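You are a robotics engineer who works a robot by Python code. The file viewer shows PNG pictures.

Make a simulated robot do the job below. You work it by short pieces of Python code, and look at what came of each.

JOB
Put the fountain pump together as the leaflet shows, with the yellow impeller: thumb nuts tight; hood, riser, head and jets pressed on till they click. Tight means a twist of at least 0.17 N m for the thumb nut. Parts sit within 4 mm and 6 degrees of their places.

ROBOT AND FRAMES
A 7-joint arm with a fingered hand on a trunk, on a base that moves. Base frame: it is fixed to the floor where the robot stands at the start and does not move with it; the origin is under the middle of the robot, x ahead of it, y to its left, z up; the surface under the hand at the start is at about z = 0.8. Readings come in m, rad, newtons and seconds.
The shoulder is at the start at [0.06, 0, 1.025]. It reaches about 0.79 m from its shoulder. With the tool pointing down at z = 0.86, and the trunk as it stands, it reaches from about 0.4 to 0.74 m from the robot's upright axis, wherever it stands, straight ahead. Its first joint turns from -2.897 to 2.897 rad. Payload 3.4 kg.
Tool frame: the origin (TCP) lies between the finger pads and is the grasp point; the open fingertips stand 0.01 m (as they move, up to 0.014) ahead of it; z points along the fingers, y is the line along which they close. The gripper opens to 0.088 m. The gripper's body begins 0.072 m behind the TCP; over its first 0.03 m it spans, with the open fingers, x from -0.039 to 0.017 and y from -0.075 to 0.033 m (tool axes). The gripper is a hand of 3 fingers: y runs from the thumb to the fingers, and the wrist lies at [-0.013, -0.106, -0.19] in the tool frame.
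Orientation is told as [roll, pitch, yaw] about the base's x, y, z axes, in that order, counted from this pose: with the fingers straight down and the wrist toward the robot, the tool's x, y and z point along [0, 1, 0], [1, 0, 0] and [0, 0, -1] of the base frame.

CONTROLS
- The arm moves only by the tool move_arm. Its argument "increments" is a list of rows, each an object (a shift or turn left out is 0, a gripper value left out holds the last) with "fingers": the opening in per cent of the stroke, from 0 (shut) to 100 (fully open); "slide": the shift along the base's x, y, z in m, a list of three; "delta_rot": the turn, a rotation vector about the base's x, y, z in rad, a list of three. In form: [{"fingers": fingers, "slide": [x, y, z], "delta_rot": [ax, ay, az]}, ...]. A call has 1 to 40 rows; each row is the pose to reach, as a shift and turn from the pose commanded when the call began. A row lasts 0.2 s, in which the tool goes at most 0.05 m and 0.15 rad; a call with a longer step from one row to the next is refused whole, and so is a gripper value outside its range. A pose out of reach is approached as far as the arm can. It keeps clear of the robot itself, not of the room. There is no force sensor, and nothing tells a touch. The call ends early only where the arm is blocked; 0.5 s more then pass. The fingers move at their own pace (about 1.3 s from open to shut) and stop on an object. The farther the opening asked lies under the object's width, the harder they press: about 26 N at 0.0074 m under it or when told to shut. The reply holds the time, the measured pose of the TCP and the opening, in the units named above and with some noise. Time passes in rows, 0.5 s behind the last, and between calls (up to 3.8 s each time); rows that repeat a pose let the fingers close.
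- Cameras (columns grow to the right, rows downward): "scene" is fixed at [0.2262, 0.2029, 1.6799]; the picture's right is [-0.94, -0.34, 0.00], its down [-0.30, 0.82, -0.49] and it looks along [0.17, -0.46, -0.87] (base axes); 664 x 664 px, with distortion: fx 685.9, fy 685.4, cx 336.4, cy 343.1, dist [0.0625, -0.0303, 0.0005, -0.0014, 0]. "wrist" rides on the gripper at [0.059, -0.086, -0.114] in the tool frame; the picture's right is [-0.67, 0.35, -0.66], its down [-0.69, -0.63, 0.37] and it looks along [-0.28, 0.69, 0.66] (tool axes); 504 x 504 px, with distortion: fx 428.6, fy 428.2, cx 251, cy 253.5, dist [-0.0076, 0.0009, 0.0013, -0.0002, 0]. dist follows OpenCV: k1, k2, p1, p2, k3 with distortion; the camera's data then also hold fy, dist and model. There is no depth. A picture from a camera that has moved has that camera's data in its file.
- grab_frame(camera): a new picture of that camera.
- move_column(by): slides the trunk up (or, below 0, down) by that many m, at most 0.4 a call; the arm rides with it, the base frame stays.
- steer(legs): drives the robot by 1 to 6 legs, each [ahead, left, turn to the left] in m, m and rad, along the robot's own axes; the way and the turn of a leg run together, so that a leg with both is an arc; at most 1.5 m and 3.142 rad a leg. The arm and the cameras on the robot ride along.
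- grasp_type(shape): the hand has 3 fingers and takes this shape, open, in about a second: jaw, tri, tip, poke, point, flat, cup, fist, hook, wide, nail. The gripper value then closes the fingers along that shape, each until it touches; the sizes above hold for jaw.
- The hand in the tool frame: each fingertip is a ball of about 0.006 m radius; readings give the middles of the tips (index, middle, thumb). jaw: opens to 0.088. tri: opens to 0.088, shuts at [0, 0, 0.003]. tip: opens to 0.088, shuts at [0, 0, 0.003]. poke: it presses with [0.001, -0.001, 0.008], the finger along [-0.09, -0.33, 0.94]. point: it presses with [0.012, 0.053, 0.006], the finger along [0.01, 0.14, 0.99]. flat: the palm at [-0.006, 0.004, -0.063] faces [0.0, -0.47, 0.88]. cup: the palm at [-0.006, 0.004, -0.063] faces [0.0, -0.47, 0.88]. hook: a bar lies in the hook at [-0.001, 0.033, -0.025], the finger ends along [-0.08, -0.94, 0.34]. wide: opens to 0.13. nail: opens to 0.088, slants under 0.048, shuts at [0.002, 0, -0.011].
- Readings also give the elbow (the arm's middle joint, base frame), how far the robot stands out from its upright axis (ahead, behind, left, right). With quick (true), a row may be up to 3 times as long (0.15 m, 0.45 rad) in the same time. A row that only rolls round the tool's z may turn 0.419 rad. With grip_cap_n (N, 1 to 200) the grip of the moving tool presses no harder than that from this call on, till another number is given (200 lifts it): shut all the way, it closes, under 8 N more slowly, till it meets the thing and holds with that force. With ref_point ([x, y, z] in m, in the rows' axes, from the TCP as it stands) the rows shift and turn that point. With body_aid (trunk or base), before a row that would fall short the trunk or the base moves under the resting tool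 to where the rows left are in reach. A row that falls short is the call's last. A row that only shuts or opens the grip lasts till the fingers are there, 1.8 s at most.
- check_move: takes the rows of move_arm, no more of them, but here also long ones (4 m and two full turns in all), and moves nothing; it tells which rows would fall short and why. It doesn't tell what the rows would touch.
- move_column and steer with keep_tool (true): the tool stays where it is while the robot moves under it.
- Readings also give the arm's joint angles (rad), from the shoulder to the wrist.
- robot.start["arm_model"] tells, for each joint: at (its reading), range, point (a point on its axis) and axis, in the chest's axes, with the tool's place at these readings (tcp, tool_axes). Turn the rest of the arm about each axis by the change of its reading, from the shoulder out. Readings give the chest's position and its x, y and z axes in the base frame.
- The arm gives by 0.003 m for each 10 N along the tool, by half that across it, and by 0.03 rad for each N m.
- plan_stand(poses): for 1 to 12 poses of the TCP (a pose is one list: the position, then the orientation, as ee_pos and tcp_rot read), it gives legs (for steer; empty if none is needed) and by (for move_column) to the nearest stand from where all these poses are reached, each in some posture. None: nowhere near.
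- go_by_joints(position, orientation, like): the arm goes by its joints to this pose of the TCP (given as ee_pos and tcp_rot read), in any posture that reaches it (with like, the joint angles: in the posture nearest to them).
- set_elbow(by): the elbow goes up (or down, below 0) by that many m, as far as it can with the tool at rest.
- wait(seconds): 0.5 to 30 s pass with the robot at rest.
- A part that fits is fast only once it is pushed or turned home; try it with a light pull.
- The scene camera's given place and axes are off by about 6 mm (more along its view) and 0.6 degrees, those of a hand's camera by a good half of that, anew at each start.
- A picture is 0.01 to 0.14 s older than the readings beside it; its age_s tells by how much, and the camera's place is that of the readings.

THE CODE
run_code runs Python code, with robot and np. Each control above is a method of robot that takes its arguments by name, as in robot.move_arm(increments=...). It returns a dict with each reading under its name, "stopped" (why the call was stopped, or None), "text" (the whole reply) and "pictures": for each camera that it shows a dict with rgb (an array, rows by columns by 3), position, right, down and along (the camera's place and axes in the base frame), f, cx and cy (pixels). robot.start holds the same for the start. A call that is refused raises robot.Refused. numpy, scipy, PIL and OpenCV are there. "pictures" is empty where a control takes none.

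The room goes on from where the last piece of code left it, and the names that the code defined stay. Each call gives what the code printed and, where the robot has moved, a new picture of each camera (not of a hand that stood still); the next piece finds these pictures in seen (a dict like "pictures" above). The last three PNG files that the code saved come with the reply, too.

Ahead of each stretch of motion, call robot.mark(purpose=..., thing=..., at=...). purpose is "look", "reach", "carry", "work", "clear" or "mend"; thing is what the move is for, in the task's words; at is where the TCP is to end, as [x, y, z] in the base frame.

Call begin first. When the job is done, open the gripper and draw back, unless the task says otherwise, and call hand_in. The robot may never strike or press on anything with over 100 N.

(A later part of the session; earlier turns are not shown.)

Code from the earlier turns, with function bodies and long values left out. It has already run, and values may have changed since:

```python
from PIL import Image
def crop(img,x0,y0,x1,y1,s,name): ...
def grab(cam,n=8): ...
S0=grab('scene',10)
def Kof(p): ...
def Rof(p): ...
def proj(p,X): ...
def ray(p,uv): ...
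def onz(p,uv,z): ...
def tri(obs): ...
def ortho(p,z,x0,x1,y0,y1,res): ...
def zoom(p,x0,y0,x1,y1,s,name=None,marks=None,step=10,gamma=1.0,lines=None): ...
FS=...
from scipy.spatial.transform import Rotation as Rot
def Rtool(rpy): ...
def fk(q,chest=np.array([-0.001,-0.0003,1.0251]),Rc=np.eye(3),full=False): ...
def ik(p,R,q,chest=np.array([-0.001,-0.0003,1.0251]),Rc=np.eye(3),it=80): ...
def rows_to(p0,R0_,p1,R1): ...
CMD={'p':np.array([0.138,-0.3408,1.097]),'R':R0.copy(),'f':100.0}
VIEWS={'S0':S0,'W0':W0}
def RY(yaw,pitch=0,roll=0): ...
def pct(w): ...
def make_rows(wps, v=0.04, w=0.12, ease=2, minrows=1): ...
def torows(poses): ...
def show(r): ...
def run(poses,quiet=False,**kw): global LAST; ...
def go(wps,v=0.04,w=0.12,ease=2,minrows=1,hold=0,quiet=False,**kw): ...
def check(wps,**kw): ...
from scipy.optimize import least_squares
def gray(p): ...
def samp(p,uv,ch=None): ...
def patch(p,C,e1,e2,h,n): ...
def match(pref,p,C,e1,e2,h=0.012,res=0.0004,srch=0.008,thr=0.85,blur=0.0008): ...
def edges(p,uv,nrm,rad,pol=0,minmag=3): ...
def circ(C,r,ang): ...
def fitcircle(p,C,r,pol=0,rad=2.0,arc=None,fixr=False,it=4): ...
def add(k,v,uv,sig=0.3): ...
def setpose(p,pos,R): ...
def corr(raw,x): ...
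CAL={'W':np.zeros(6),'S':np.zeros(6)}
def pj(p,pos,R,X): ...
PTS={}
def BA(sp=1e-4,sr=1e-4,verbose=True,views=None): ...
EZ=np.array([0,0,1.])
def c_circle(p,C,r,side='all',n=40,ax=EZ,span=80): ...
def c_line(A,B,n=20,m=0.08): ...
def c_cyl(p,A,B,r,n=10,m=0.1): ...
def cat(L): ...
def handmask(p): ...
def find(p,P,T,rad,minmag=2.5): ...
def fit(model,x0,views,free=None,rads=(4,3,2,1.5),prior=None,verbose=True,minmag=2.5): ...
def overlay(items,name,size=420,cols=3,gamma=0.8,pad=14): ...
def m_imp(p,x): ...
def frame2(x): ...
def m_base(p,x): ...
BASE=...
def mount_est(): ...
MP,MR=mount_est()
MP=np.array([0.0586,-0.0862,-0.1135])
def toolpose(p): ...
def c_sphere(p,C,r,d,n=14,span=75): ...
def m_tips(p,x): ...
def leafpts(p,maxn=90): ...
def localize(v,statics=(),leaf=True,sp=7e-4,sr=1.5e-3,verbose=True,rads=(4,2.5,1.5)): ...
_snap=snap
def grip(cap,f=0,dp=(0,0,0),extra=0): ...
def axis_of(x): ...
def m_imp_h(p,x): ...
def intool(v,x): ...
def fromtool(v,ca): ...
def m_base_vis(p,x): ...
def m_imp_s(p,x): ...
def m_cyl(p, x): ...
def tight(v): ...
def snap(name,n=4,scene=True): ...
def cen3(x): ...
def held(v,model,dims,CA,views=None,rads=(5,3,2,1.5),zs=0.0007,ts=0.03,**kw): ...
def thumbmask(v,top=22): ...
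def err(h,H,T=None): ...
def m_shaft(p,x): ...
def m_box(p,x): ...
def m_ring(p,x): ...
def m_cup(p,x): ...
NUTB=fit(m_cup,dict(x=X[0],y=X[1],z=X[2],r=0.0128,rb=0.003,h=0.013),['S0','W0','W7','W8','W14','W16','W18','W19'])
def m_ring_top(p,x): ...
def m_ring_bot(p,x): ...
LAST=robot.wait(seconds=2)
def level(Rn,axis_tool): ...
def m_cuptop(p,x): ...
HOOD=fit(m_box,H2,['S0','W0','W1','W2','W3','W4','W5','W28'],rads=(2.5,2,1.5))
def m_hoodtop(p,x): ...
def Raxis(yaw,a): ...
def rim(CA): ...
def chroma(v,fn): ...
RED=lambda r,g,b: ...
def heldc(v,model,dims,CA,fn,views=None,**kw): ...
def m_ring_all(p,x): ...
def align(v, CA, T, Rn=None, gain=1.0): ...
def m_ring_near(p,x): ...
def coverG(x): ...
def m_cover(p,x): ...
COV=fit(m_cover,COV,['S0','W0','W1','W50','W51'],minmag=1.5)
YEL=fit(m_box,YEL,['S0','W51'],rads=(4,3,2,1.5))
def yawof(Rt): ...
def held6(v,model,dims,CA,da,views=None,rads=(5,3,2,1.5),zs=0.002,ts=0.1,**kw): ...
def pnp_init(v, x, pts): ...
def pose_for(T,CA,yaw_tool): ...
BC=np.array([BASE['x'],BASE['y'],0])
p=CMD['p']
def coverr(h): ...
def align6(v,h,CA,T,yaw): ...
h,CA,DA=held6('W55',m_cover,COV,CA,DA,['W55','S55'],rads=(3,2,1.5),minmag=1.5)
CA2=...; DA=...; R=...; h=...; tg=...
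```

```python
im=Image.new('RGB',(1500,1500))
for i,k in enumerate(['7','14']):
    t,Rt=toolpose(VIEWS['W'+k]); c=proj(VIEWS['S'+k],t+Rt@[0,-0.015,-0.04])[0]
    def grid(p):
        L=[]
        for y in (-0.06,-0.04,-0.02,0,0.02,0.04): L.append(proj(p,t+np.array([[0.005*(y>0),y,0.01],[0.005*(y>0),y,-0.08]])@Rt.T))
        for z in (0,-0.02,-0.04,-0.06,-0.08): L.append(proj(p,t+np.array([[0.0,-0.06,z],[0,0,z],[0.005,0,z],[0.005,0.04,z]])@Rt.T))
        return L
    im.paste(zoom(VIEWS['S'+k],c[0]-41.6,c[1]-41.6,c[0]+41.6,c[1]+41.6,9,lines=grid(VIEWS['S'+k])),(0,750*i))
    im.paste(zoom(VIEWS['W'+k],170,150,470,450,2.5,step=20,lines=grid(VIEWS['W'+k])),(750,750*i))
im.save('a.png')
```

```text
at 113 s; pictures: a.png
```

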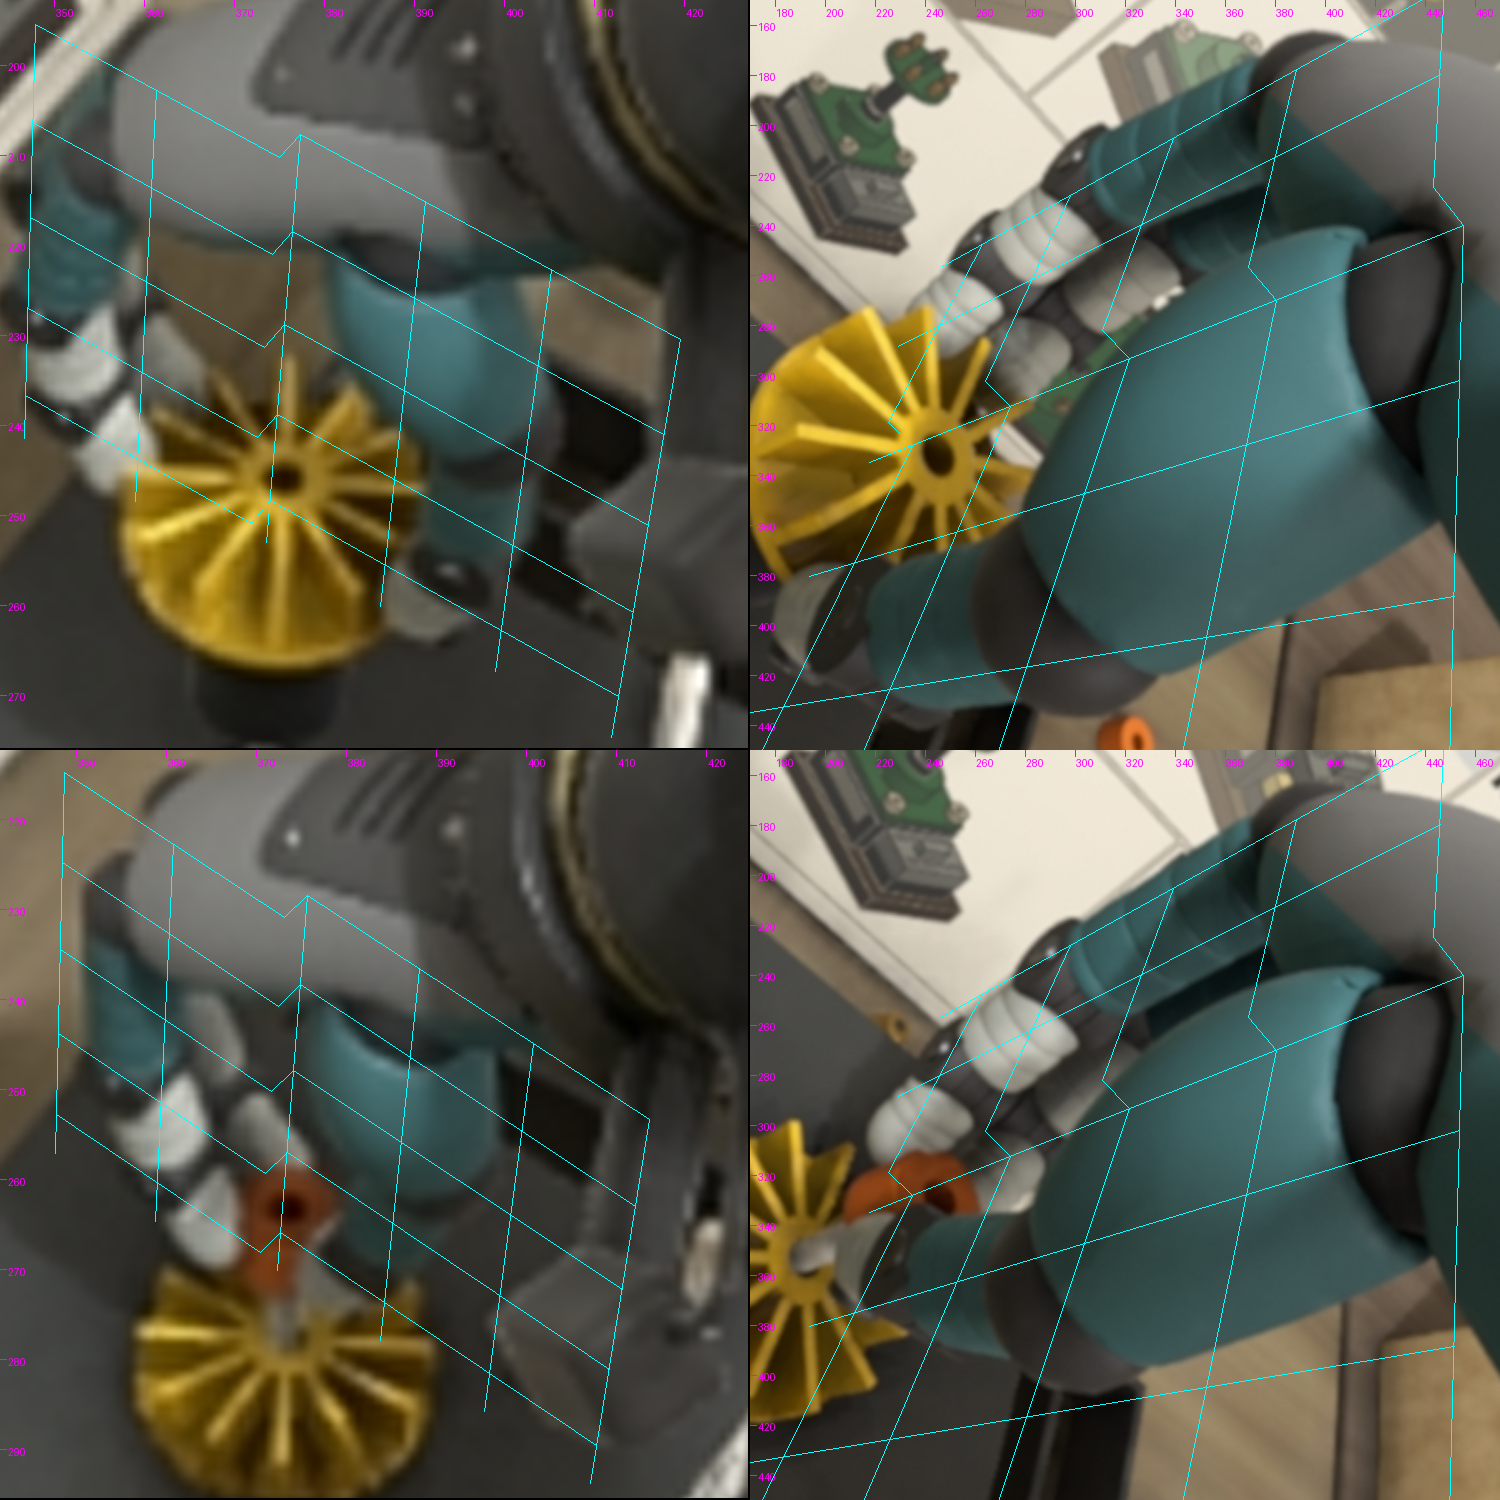

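```python
p=CMD['p']+[-0.0005,0,-0.0018]
run([(p,R,0),(p,R,0)])
snap('58'); thumbmask('W58',26); localize('W58',[])
def m_cover_on(p,x):
    L=m_cover(p,x); return L[:4]+L[8:]
COVS,CA2,DA=held6('W58',m_cover_on,COV,CA2,DA,['W58','S58'],rads=(3,2,1.5),minmag=1.5); coverr(COVS)
X=PTS['nutA']; NUTA=dict(NUTB,x=X[0],y=X[1],z=X[2],h=0.012)
robot.mark(purpose='clear',thing='green cover',at=[float(p[0]),float(p[1]),0.96])
run([(p,R,96)],grip_cap_n=200)
Rn=RY(25); g=np.array([X[0],X[1],0.85])
wp=[(p+[0,0,0.05],RY(-8),96),((0.30,-0.29,0.955),RY(8),70),((0.262,-0.262,0.91),RY(22),52),(g,Rn,46)]
check(wp+[(g-[0,0,0.04],Rn)])
robot.mark(purpose='reach',thing='thumb nut',at=[float(X[0]),float(X[1]),0.812])
go(wp); snap('59'); localize('W59',[])
zoom(VIEWS['W59'],90,260,290,460,5,'a.png',gamma=0.7); zoom(VIEWS['S59'],290,200,470,400,5,'b.png')
```

```text
t 113.7 ee [0.3704, -0.3297, 0.9013] rot [-1.1  0.4 -9.3] w 0.069 cmd [ 0.3692 -0.3288  0.8988] stopped None q [0.489, 0.391, -0.585, 1.913, 1.119, 0.738, -1.644]
W58 leaf 69 edges 0 med 0.36 corr [-0.2  1.3 -1.4  0.6  0.8 -0.2] sd [0.3  0.33 0.15] tool [ 0.3697 -0.3296  0.9018] tool-cmd mm [ 0.5 -0.9  3. ] deg [-0.14 -0.25  0.08]
{'x': (0.3706, 0.0001), 'y': (-0.3304, 0.0), 'z': (0.8879, 0.0001), 'tx': (0.0024, 0.0009), 'ty': (0.0032, 0.0009), 'a': (-0.243, 0.001)} n 246 med 0.24
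in tool (array([-0.0003,  0.0012,  0.0138]), array([-0.0175, -0.0053, -0.9998])) da deg -4.57
hole errs mm [[0.4, -0.3], [0.3, -0.2], [0.3, -0.1], [0.5, -0.1]] z [0.8877 0.888  0.8882 0.8878] yaw err -0.09
t 115.3 ee [0.3692, -0.3297, 0.8991] rot [-1.1  0.6 -9.3] w 0.0825 cmd [ 0.3692 -0.3288  0.8988] stopped None q [0.49, 0.394, -0.585, 1.913, 1.119, 0.738, -1.646]
every row is in reach
fingertips at the last pose, as now bent (base frame): [[0.299, -0.233, 0.807], [0.306, -0.245, 0.806], [0.215, -0.277, 0.808]]
t 117.9 ee [0.2582, -0.2567, 0.8496] rot [-0.1 -0.3 24.8] w 0.0384 cmd [ 0.259  -0.2572  0.85  ] stopped None q [0.679, 0.374, -0.604, 2.164, 1.028, 1.079, -2.403]
W59 leaf 23 edges 0 med 0.6 corr [ 0.3  0.6 -1.3 -0.4 -1.3 -1. ] sd [0.48 0.46 0.51] tool [ 0.2577 -0.2578  0.8492] tool-cmd mm [-1.3 -0.6 -0.8] deg [ 0.05 -0.37 -0.22]
at 118 s; pictures: scene, wrist, a.png, b.png
```

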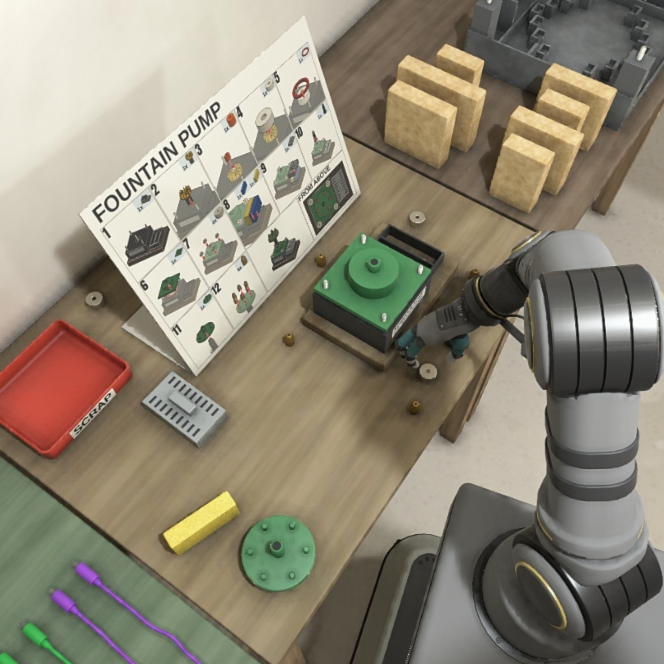

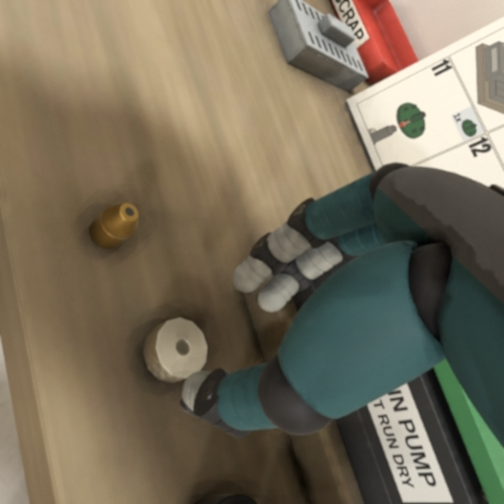

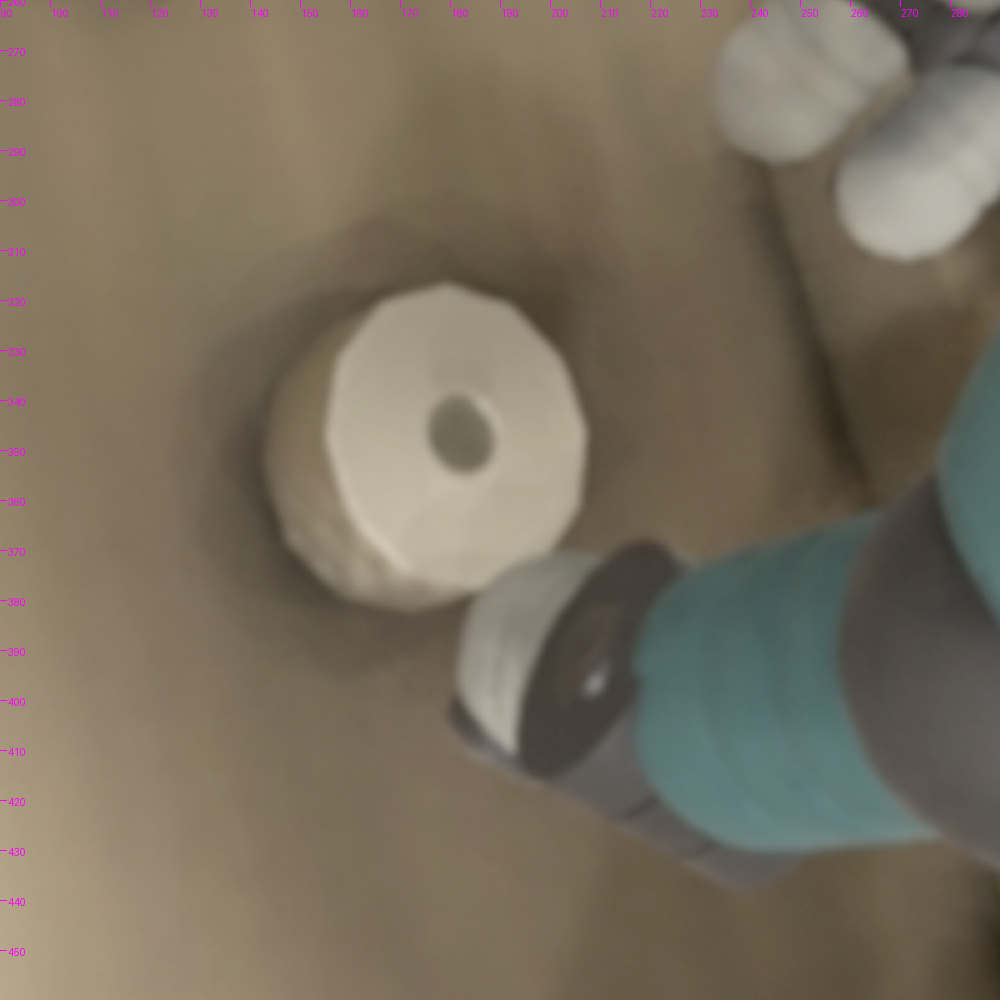

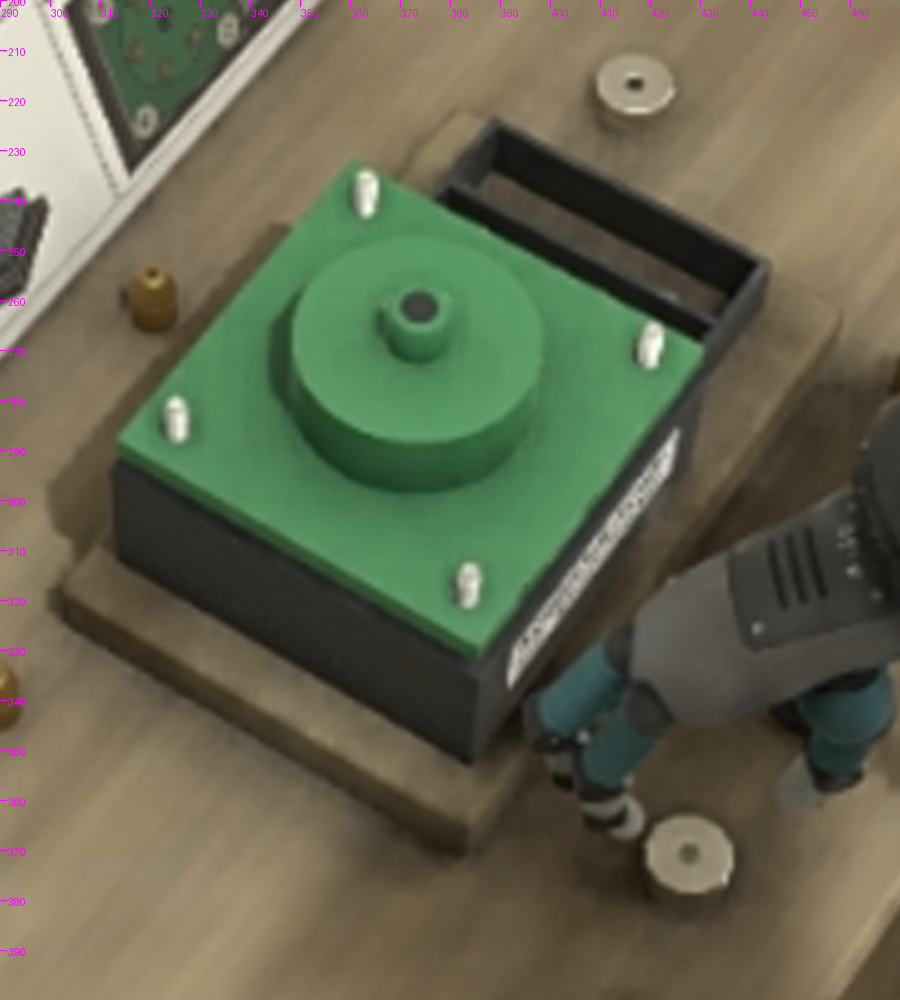

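```python
def m_nut(p,x):
    G,a=coverG(x); r=x['r']; L=[]; cam=p['position']; wr=p['rgb'].shape[0]==504
    th=np.arange(13)*np.pi/6; V=[(r*np.cos(t),r*np.sin(t)) for t in th]
    for i in range(12):
        A,B=G(*V[i],0),G(*V[i+1],0); L.append(c_line(A,B,4,0.2))
    if not x.get('nobottom'):
        L.append(c_circle(p,G(0,0,-x['h']),r*0.975,'near',ax=a,n=20,span=65))
    if x['rb']>0: L.append(c_circle(p,G(0,0,0),x['rb'],ax=a,n=20))
    return L
def fitnut(x,views,free,n=4,**kw):
    best=None
    for a0 in x.get('a',0)+np.arange(n)*np.pi/6/n:
        y=fit(m_nut,dict(x,a=a0),views,free=free,verbose=False,**kw)
        sc=[]
        for v in views:
            p=VIEWS[v]; P,T=cat(m_nut(p,y)); e,nr,ok=find(p,P,T,2,1.5); sc.append(np.minimum(np.abs(((proj(p,P)-e)*nr).sum(1))[ok],1.0))
        sc=np.concatenate(sc).mean()
        if best is None or sc<best[0]: best=(sc,y)
    y=best[1]; print({k:round(float(y[k]),4) for k in free},'a deg',round(np.degrees(y['a'])%30,1),'score',round(best[0],3)); return y
thumbmask('W59',24)
NUTA=fitnut(dict(NUTA,r=0.0128,a=0),['S0','W0','W59'],['x','y','z','r','rb','h','a'],minmag=1.5)
def m_jet(p,x):
    c=cen3(x); a=axis_of(x)   # c: top centre
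    return [c_circle(p,c,x['rb'],ax=a,n=12),c_circle(p,c,x['rt'],'far',ax=a,n=14,span=70),c_circle(p,c-a*x['h'],x['r'],'near',ax=a,n=20,span=75),c_cyl(p,c-a*x['h'],c-a*x['hc'],x['r'],n=10)]
X=PTS['jetA']; JA=fit(m_jet,dict(x=X[0],y=X[1],z=X[2],rb=0.0015,rt=0.0037,r=0.0078,h=0.021,hc=0.008),['S0','W2','W3','W9','W18','W24','W27','W39','W48','W57'],free=['x','y','z','rb','rt','r','h'],minmag=1.5)
X=onz(S0,FS['jetD'],JA['z']+0.001); JD=fit(m_jet,dict(JA,x=X[0],y=X[1]),['S0','W59'],free=['x','y','z'],minmag=1.5)
X=PTS['jetC']; JC=fit(m_jet,dict(JA,x=X[0],y=X[1],z=X[2]),['S0','W0','W19','W20','W21'],free=['x','y','z'],minmag=1.5)
X=onz(S0,FS['jetB'],JA['z']); JB=fit(m_jet,dict(JA,x=X[0],y=X[1]),['S0','W4','W5'],free=['x','y','z'],minmag=1.5)
overlay([('W59',m_nut,NUTA),('S0',m_nut,NUTA),('W0',m_nut,NUTA),('W3',m_jet,JA),('W57',m_jet,JA),('W59',m_jet,JD),('W21',m_jet,JC),('W4',m_jet,JB),('S0',m_jet,JB)],'a.png',size=450)
```

```text
{'x': 0.259, 'y': -0.257, 'z': 0.8144, 'r': 0.0127, 'rb': 0.003, 'h': 0.0093, 'a': 0.0718} a deg 4.1 score 0.254
{'x': (0.465, 0.0001), 'y': (-0.2388, 0.0), 'z': (0.8219, 0.0001), 'rb': (0.0018, 0.0), 'rt': (0.0018, 0.0), 'r': (0.0074, 0.0), 'h': (0.0219, 0.0001)} n 575 med 0.11
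{'x': (0.2604, 0.0001), 'y': (-0.1985, 0.0), 'z': (0.8226, 0.0001)} n 116 med 0.16
{'x': (0.24, 0.0), 'y': (-0.4447, 0.0), 'z': (0.8213, 0.0001)} n 242 med 0.35
{'x': (0.4729, 0.0001), 'y': (-0.3888, 0.0002), 'z': (0.8223, 0.0002)} n 132 med 0.17
at 118 s; pictures: a.png
```

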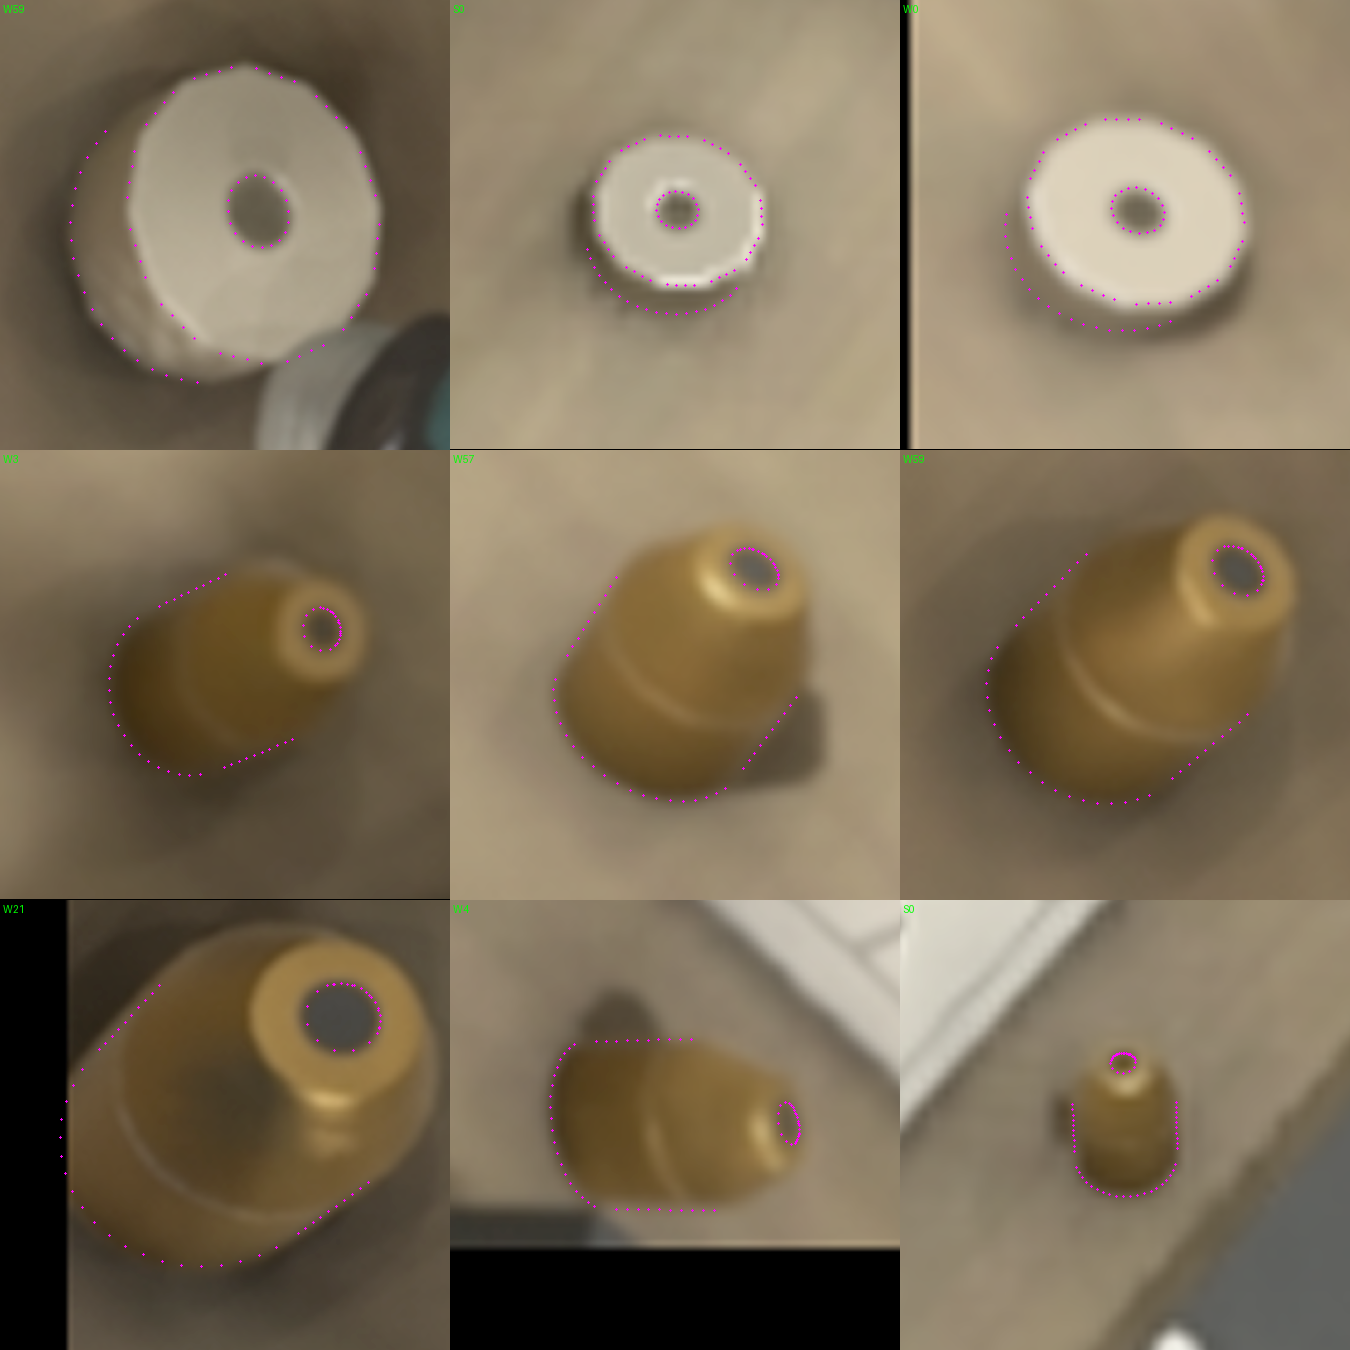

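```python
NUT=dict(r=0.0128,rb=0.003,h=0.0095); NUTH=0.014
F=frame2(BASE); STUD={'FL':F(-0.048,0.048,0),'FR':F(-0.048,-0.048,0),'BL':F(0.048,0.048,0),'BR':F(0.048,-0.048,0)}; print(STUD)
t,Rt=toolpose(VIEWS['W59']); off=t-CMD['p']
g=cen3(NUTA)-Rn@np.array([-0.002,0.0008,-0.002])-off*0.6
go([((g[0],g[1],0.83),Rn,44),(g,Rn,42)],v=0.015); snap('60'); thumbmask('W60',24)
localize('W60',[(m_nut,NUTA),(m_jet,JD)],leaf=False,rads=(5,3,2,1.5)); CA=intool('W60',NUTA); print(CA)
DA=NUTA['a']-yawof(toolpose(VIEWS['W60'])[1])
d=CA[0]-np.array([-0.002,0.0008,-0.002]); 
grip(10,dp=Rn@d*0.8 if np.linalg.norm(d)>0.0008 else (0,0,0),extra=1); snap('61'); thumbmask('W61',22)
h,CA,DA=held6('W61',m_nut,NUTA,(CA[0]-d*0.8,CA[1]),DA,rads=(5,3,2,1.5),minmag=1.5,zs=0.0007,ts=0.03)
overlay([('W60',m_nut,NUTA),('W61',m_nut,h)],'a.png',size=600,pad=30,gamma=0.7)
```

```text
{'FL': array([ 0.3351, -0.2722,  0.    ]), 'FR': array([ 0.3122, -0.3654,  0.    ]), 'BL': array([ 0.4283, -0.2951,  0.    ]), 'BR': array([ 0.4054, -0.3884,  0.    ])}
t 119.3 ee [0.2584, -0.2555, 0.8113] rot [ 0.  -0.2 24.8] w 0.038 cmd [ 0.2582 -0.2552  0.8129] stopped None q [0.698, 0.503, -0.583, 2.168, 1.148, 1.054, -2.534]
W60 leaf 0 edges 142 med 0.4 corr [-0.3 -0.4 -0.2 -0.4  0.  -0.9] sd [0.21 0.22 0.16] tool [ 0.257  -0.2566  0.8116] tool-cmd mm [-1.2 -1.4 -1.3] deg [ 0.07 -0.34 -0.25]
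(array([-0.0012,  0.0016, -0.0028]), array([-0.0015,  0.0059, -1.    ]))
t 121.0 ee [0.2588, -0.255, 0.8119] rot [-0.1 -0.3 24.9] w 0.0171 cmd [ 0.2585 -0.2543  0.8136] stopped None q [0.693, 0.497, -0.583, 2.171, 1.148, 1.052, -2.532]
tips [[0.0049, 0.0143, 0.0042], [-0.0094, 0.0127, 0.0042], [-0.0001, -0.0172, 0.0022]]
{'x': (0.259, 0.0002), 'y': (-0.2555, 0.0), 'z': (0.8144, 0.0002), 'tx': (0.0042, 0.0047), 'ty': (0.0041, 0.0059), 'a': (0.0527, 0.0272)} n 64 med 0.22
in tool (array([-0.0014,  0.0001, -0.0022]), array([-0.0013,  0.0115, -0.9999])) da deg -21.75
at 121 s; pictures: scene, wrist, a.png
```

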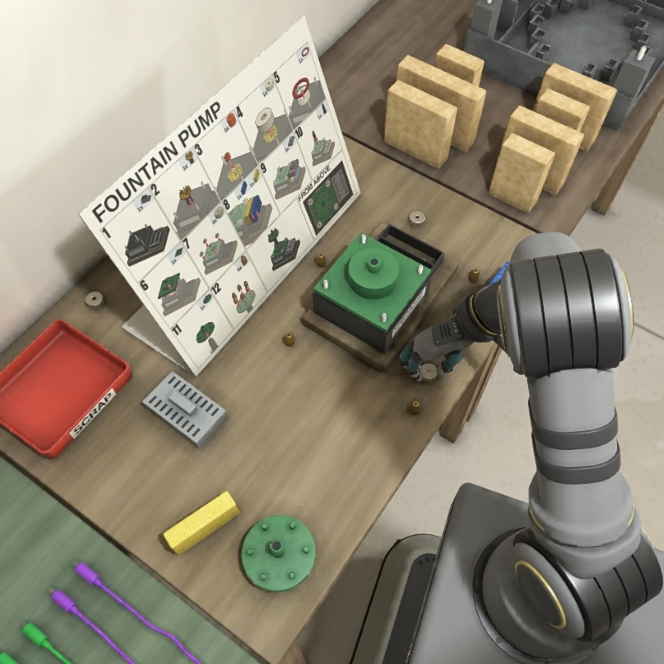

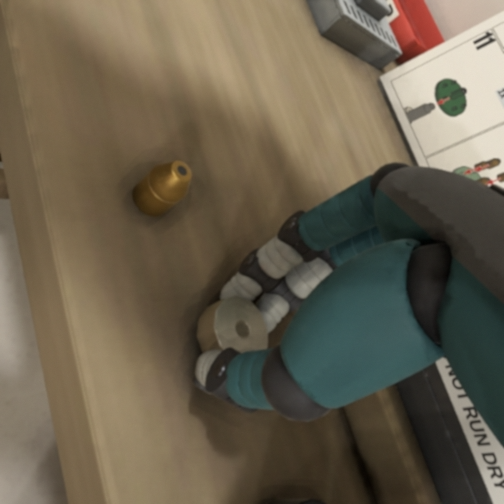

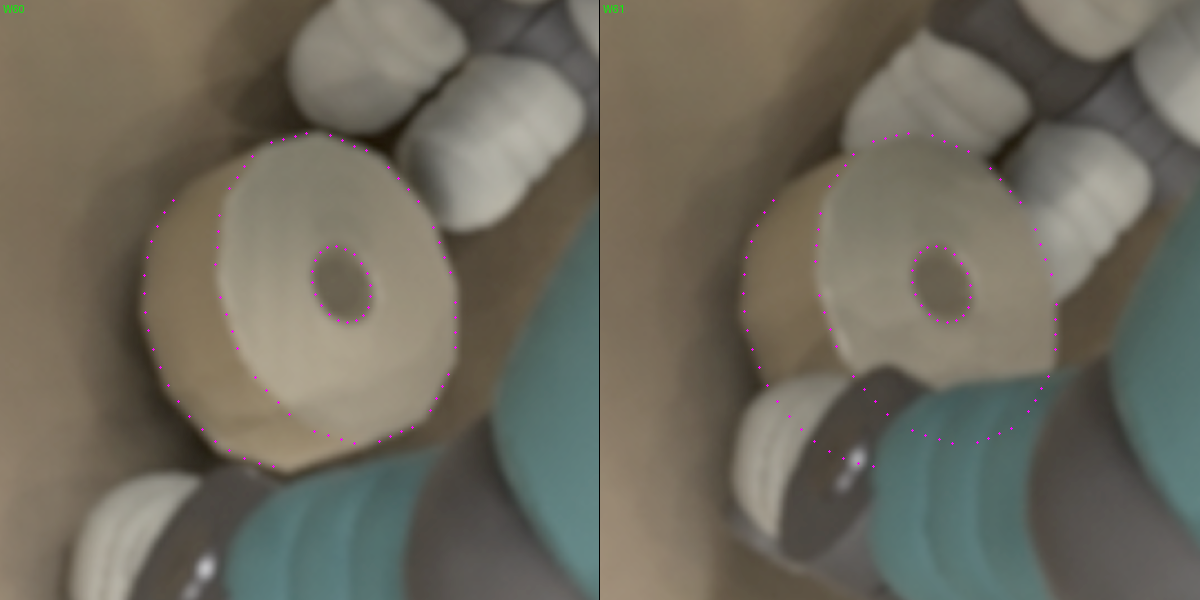

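```python
print(LAST['text'])
p=CMD['p'].copy()
def rotpath(c,y0,y1,CAv,dz=0,step=15):
    n=max(1,int(np.ceil(abs(y1-y0)/step))); out=[]
    for i in range(1,n+1):
        Rr_=RY(y0+(y1-y0)*i/n); out.append((np.array(c)+EZ*dz*i/n-Rr_@CAv,Rr_))
    return out
def chk(poses):
    r=robot.check_move(increments=torows([(a,b,CMD['f']) for a,b in poses])); print('   ',r['text'].split('fingertips')[0].strip()[:400]); return r
for k,(y0,y1) in {'FL':(85,-15),'FR':(-10,-115),'BL':(0,-105),'BR':(75,-30)}.items():
    print(k); c=STUD[k]+EZ*0.905
    chk([(p+[0,0,0.12],Rn),(STUD[k]+EZ*0.94,RY(0))]+rotpath(STUD[k]+EZ*0.94,0,y0,CA[0])+rotpath(c,y0,y1,CA[0]))
```

```text
t: 121.0
ee_pos: [0.2588, -0.255, 0.8119]
tcp_rot: [-0.002, -0.006, 0.435]
gripper_width: 0.0171
shape: jaw
fingertips: [[0.0049, 0.0143, 0.0042], [-0.0094, 0.0127, 0.0042], [-0.0001, -0.0172, 0.0022]]
joint angles: [0.693, 0.497, -0.583, 2.171, 1.148, 1.052, -2.532]
elbow: [0.1623, -0.1085, 1.2384]
joints allow a turn about the tool's z of: [0.873, -2.793]
trunk travel left (down, up): [-0.498, 0.092]
robot x, y, heading: [-0.0004, -0.0008, 0.0]
stands out: [0.306, 0.245, 0.237, 0.367]
chest position: [-0.0, 0.001, 1.0254]
chest axes: [[1.0, 0.0, 0.0006], [0.0, 1.0, 0.0], [-0.0006, 0.0, 1.0]]
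FL
    every row is in reach
FR
    every row is in reach
BL
    every row is in reach
BR
    would fall short: row 6, 7, 8 (row 6: the arm is stretched; short by 0.002 m and 0.052 rad; another posture of the arm reaches the last pose; with body_aid the robot looks for a place from which the rows are in reach)
at 121 s; pictures: scene, wrist
```

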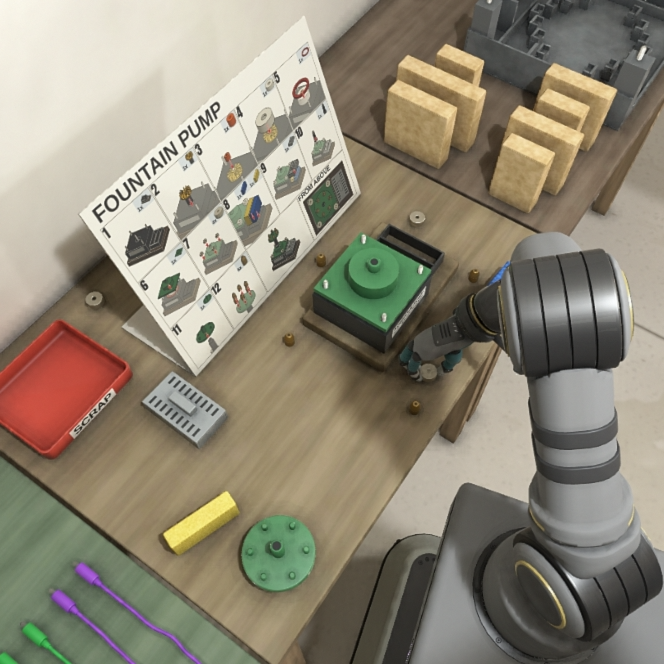

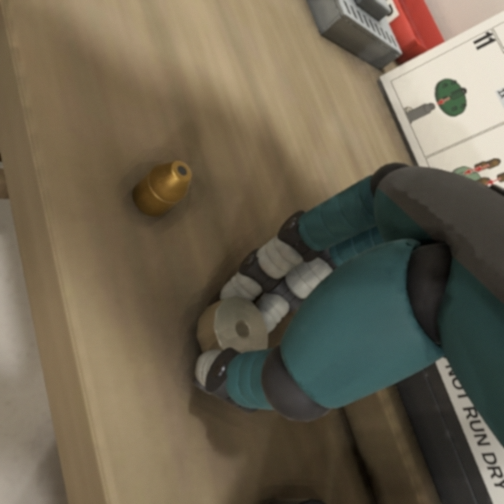

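```python
CA=(np.array([-0.0014,0.0003,-0.0023]),np.array([0,0.006,-1.]))
R=RY(82); T=STUD['FL']+EZ*0.921; tg=T-R@CA[0]
robot.mark(purpose='carry',thing='thumb nut',at=[float(tg[0]),float(tg[1]),0.912])
go([(p+[0.002,0,0.06],RY(30)),((0.285,-0.26,0.925),RY(48)),((tg[0]-0.006,tg[1]+0.001,0.933),RY(74)),(tg,R)],v=0.03,w=0.13)
snap('62'); thumbmask('W62',22)
def m_studs(p,x):
    F=frame2(BASE); L=[]
    for k in x['open']:
        c=STUD[k]; L+=[c_cyl(p,c+EZ*0.8885,c+EZ*0.899,0.003,n=8)]
    return L
def m_cov_static(p,x):
    G,a=coverG(x); h=x['hp']; cs=[(h,h),(h,-h),(-h,-h),(-h,h)]; L=[]; O=G(0,0,0)
    for i in range(4):
        A,Bq=G(*cs[i],0),G(*cs[(i+1)%4],0); L.append(c_line(A,Bq,40,0.02))
    return L+[c_circle(p,G(0,0,x['hd']),x['rd'],ax=a,n=60),c_circle(p,G(0,0,x['hn']),x['rn0'],ax=a,n=20)]
COVS=fit(m_cover_on,COVS,['W58','S58','S59','S60','S61'],free=['x','y','z','a','tx','ty'],rads=(2,1.5),minmag=1.5)
localize('W62',[(m_cov_static,COVS),(m_box,HOOD),(m_box,YEL),(m_jet,JA),(m_jet,JD),(m_studs,{'open':['FL']})])
h,CA,DA=held6('W62',m_nut,NUTA,CA,DA,rads=(3,2,1.5),minmag=1.5,zs=0.0005,ts=0.03); e=err(h,NUTH,STUD['FL'])
overlay([('W62',m_nut,h),('S62',m_nut,h),('W62',lambda p,x:m_cov_static(p,COVS)+m_studs(p,{'open':['FL']}),{})],'a.png',size=600,pad=30,gamma=0.7)
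```

```text
t 123.8 ee [0.3333, -0.2719, 0.9183] rot [ 0.1  0.  81.7] w 0.0172 cmd [ 0.3337 -0.2723  0.9187] stopped None q [0.632, 0.641, -0.445, 1.454, 0.632, 1.67, -2.62]
{'x': (0.3708, 0.0), 'y': (-0.3304, 0.0), 'z': (0.8877, 0.0), 'a': (-0.2434, 0.0008), 'tx': (0.0008, 0.0008), 'ty': (0.004, 0.0009)} n 801 med 0.13
W62 leaf 13 edges 239 med 0.43 corr [-1.1  1.2 -1.9 -1.2  1.2 -4.1] sd [0.1  0.09 0.09] tool [ 0.332  -0.2742  0.9182] tool-cmd mm [-1.7 -1.9 -0.5] deg [ 0.2   0.17 -0.21]
{'x': (0.3331, 0.0001), 'y': (-0.2744, 0.0001), 'z': (0.9205, 0.0001), 'tx': (-0.0266, 0.0088), 'ty': (0.0046, 0.0066), 'a': (1.0606, 0.0375)} n 59 med 0.36
in tool (array([-0.0011, -0.0001, -0.0023]), array([ 0.0304,  0.0038, -0.9995])) da deg -21.02
top err mm [-2.01 -2.23] z 0.9205 | bottom err mm [-1.64 -2.3 ] z 0.9065 tilt deg [-1.5  0.3]
at 124 s; pictures: scene, wrist, a.png
```

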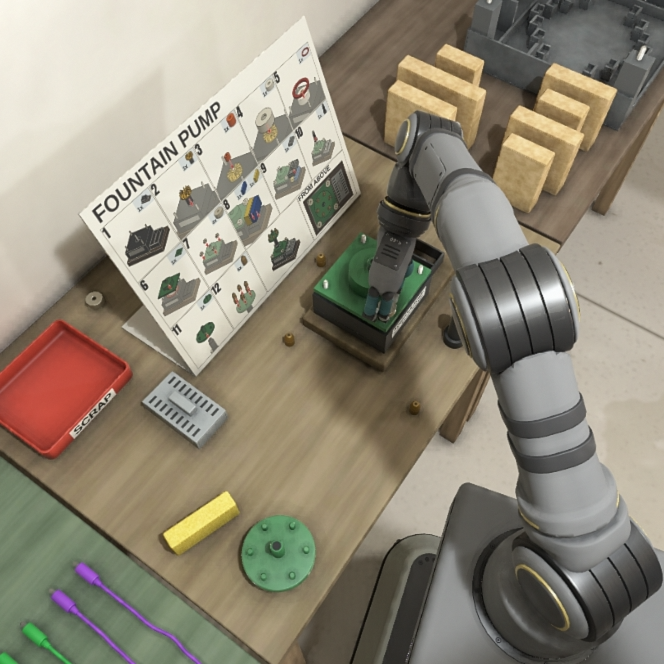

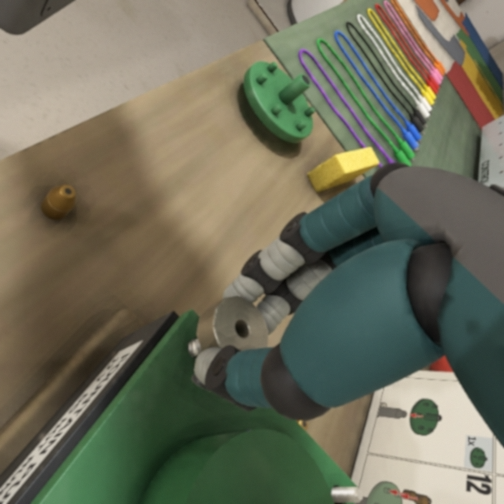

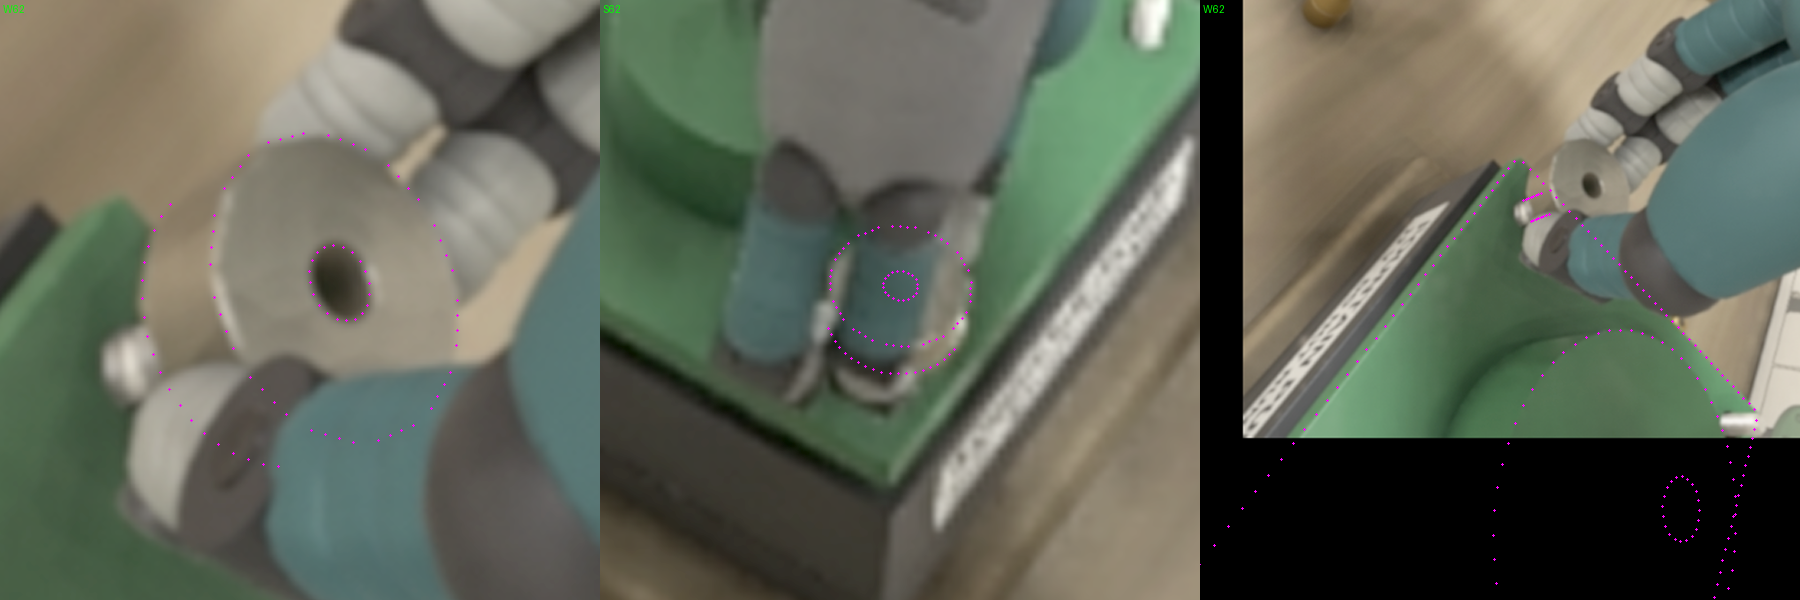

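```python
GOOD=['W0','W1','W2','W3','W4','W5','W7','W8','W9','W10','W14','W16','W17','W18','W19','W23','W24','W25','W26','W27','W28','W39','W44','W45','W46','W47','W48','W49','W50','W51','W52','W53','W54','W55','W56','W57','W58','W59','W60','W62']
def calib(GOOD):
    def f(y):
        o=[y[:3]/0.003,y[3:6]/0.005,y[6:9]/0.004,y[9:12]/0.003]
        Rg_=Rot.from_rotvec(y[9:12]).as_matrix(); c0=np.array([0.37,-0.3,0.9])
        for v in GOOD:
            p=VIEWS[v]; rd=p['rd']; Rt=Rtool(rd['tcp_rot'])
            for raw,s1,s2 in [(p['raw'],7e-4,1.5e-3),((np.array(rd['ee_pos'])+Rt@MP,MR@Rt.T),8e-4,1.5e-3)]:
                pos,Rm=corr(raw,y[:6]); pos=Rg_@(pos-c0)+c0+y[6:9]; Rm=Rm@Rg_.T
                o+=[(pos-p['position'])/s1,Rot.from_matrix(Rof(p)@Rm.T).as_rotvec()/s2]
        return np.concatenate(o)
    s=least_squares(f,np.r_[CAL['W'],np.zeros(6)],x_scale=1e-3); sd=np.sqrt(np.diag(np.linalg.inv(s.jac.T@s.jac)))
    print('mount',s.x[:6]*1000,'sd',sd[:6]*1000); print('map',s.x[6:]*1000,'sd',sd[6:]*1000,'rms',np.sqrt(np.mean(s.fun**2)))
    r=s.fun[12:].reshape(len(GOOD),2,6); print('rms by source',np.sqrt((r**2).mean(0))); print('last',r[-3:].round(1))
    return s.x
print('old',CAL['W']*1000); y=calib(GOOD)
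print('mount change in tool axes mm',MR.T@(y[:3]-CAL['W'][:3])*1000)
```

```text
old [ 0.5487  1.0956  0.7749  0.1108 -0.3007 -1.4124]
mount [-0.2668  1.2988 -0.5027 -1.0163 -0.5791 -2.4642] sd [1.4994 0.8534 1.5014 0.6642 0.5255 0.6546]
map [ 0.4346 -1.0274 -0.1078 -0.3102  1.0153  0.2078] sd [0.2854 0.2979 2.2514 0.4651 0.4847 0.808 ] rms 0.8152402206311832
rms by source [[0.7816 0.9369 0.8611 0.539  0.7167 0.7843]
 [0.7392 0.7561 0.8681 1.021  0.8825 0.9022]]
last [[[-0.2 -0.3 -0.7  0.1 -1.3 -0.2]
  [-0.5  0.2  1.   0.2 -0.8  1.1]]

 [[-1.2 -2.   0.3  0.1 -0.4 -0.1]
  [ 0.8  0.   0.3  0.4 -2.2  0.3]]

 [[ 0.6  0.2  0.2  0.1  0.3 -1.7]
  [ 0.9  0.7  0.7 -1.5 -0.9  0.4]]]
mount change in tool axes mm [ 0.772  -1.2989 -0.2356]
at 124 s; pictures: none, as the robot has not moved
```

```python
CAL['W']=y[:6].copy(); GR=Rot.from_rotvec(y[9:12]).as_matrix(); GT=y[6:9].copy(); C0=np.array([0.37,-0.3,0.9])
def tomap(pos,Rm): return GR@(pos-C0)+C0+GT,Rm@GR.T
CMD['p']=GR@(CMD['p']-C0)+C0+GT; CMD['R']=GR@CMD['R']
def snap(name,n=4,scene=True):
    p=_snap(name,n,scene); p['raw0']=(np.array(p['position']),Rof(p))
    rd=p['rd']; Rt=Rtool(rd['tcp_rot']); pos=0.55*p['raw0'][0]+0.45*(np.array(rd['ee_pos'])+Rt@MP)
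    Rm=Rot.from_matrix([p['raw0'][1],MR@Rt.T]).mean([0.6,0.4]).as_matrix()
    p['raw']=tomap(pos,Rm); setpose(p,*corr(p['raw'],CAL['W']))
    if scene:
        q=VIEWS['S'+name]; q['raw']=(np.array(q['position']),Rof(q)); setpose(q,*corr(q['raw'],CAL['S']))
    tight('W'+name); return p
CA=intool('W62',dict(h,tx=0,ty=0)); print(CA); CA=(CA[0],np.array([0,0.004,-1.]))
t,Rt=toolpose(VIEWS['W62']); R=CMD['R']
go([(CMD['p']+(STUD['FL']+EZ*0.917-cen3(h)),R)],v=0.003,ease=0,hold=1)
STAT=[(m_cov_static,COVS),(m_box,HOOD),(m_box,YEL),(m_jet,JA),(m_jet,JD),(m_jet,JB),(m_jet,JC)]
def looknut(name,stud,CA,DA,opn=None,top=22,**kw):
    snap(name); thumbmask('W'+name,top); localize('W'+name,STAT+([(m_studs,{'open':opn})] if opn else []),sp=5e-4,sr=1e-3)
    h,ca,da=held6('W'+name,m_nut,NUTA,CA,DA,rads=kw.get('rads',(3,2,1.5)),minmag=1.5,zs=kw.get('zs',0.0005),ts=0.02); e=err(h,NUTH,STUD[stud]); print('nut angle',round(np.degrees(h['a']),1),'tips',LAST['fingertips'])
    return h,ca,da,e
h,ca,DA,e=looknut('63','FL',CA,DA)
overlay([('W63',m_nut,h),('W63',lambda p,x:m_cov_static(p,COVS)+m_studs(p,{'open':['FL']}),{})],'a.png',size=700,pad=30,gamma=0.7)
```

```text
(array([-0.0003, -0.0012, -0.0026]), array([ 0.0025,  0.0018, -1.    ]))
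t 124.7 ee [0.3347, -0.2704, 0.9147] rot [ 0.1  0.  81.6] w 0.0171 cmd [ 0.3361 -0.2711  0.9152] stopped None q [0.628, 0.642, -0.442, 1.461, 0.634, 1.658, -2.618]
W63 leaf 10 edges 241 med 0.42 corr [-0.3 -0.4  0.4 -0.9 -1.1 -1.4] sd [0.09 0.08 0.09] tool [ 0.3348 -0.2715  0.9146] tool-cmd mm [-1.4 -0.4 -0.6] deg [ 0.11  0.06 -0.35]
{'x': (0.3353, 0.0001), 'y': (-0.2726, 0.0001), 'z': (0.9171, 0.0001), 'tx': (-0.0126, 0.0055), 'ty': (0.0028, 0.0043), 'a': (1.0778, 0.0233)} n 65 med 0.36
in tool (array([-0.0007, -0.0011, -0.0026]), array([ 0.0152,  0.0022, -0.9999])) da deg -19.91
top err mm [ 0.15 -0.45] z 0.9171 | bottom err mm [ 0.33 -0.49] z 0.9031 tilt deg [-0.7  0.2]
nut angle 61.8 tips [[0.0045, 0.0142, 0.0036], [-0.0094, 0.0133, 0.003], [0.0, -0.017, 0.0018]]
at 125 s; pictures: scene, wrist, a.png
```

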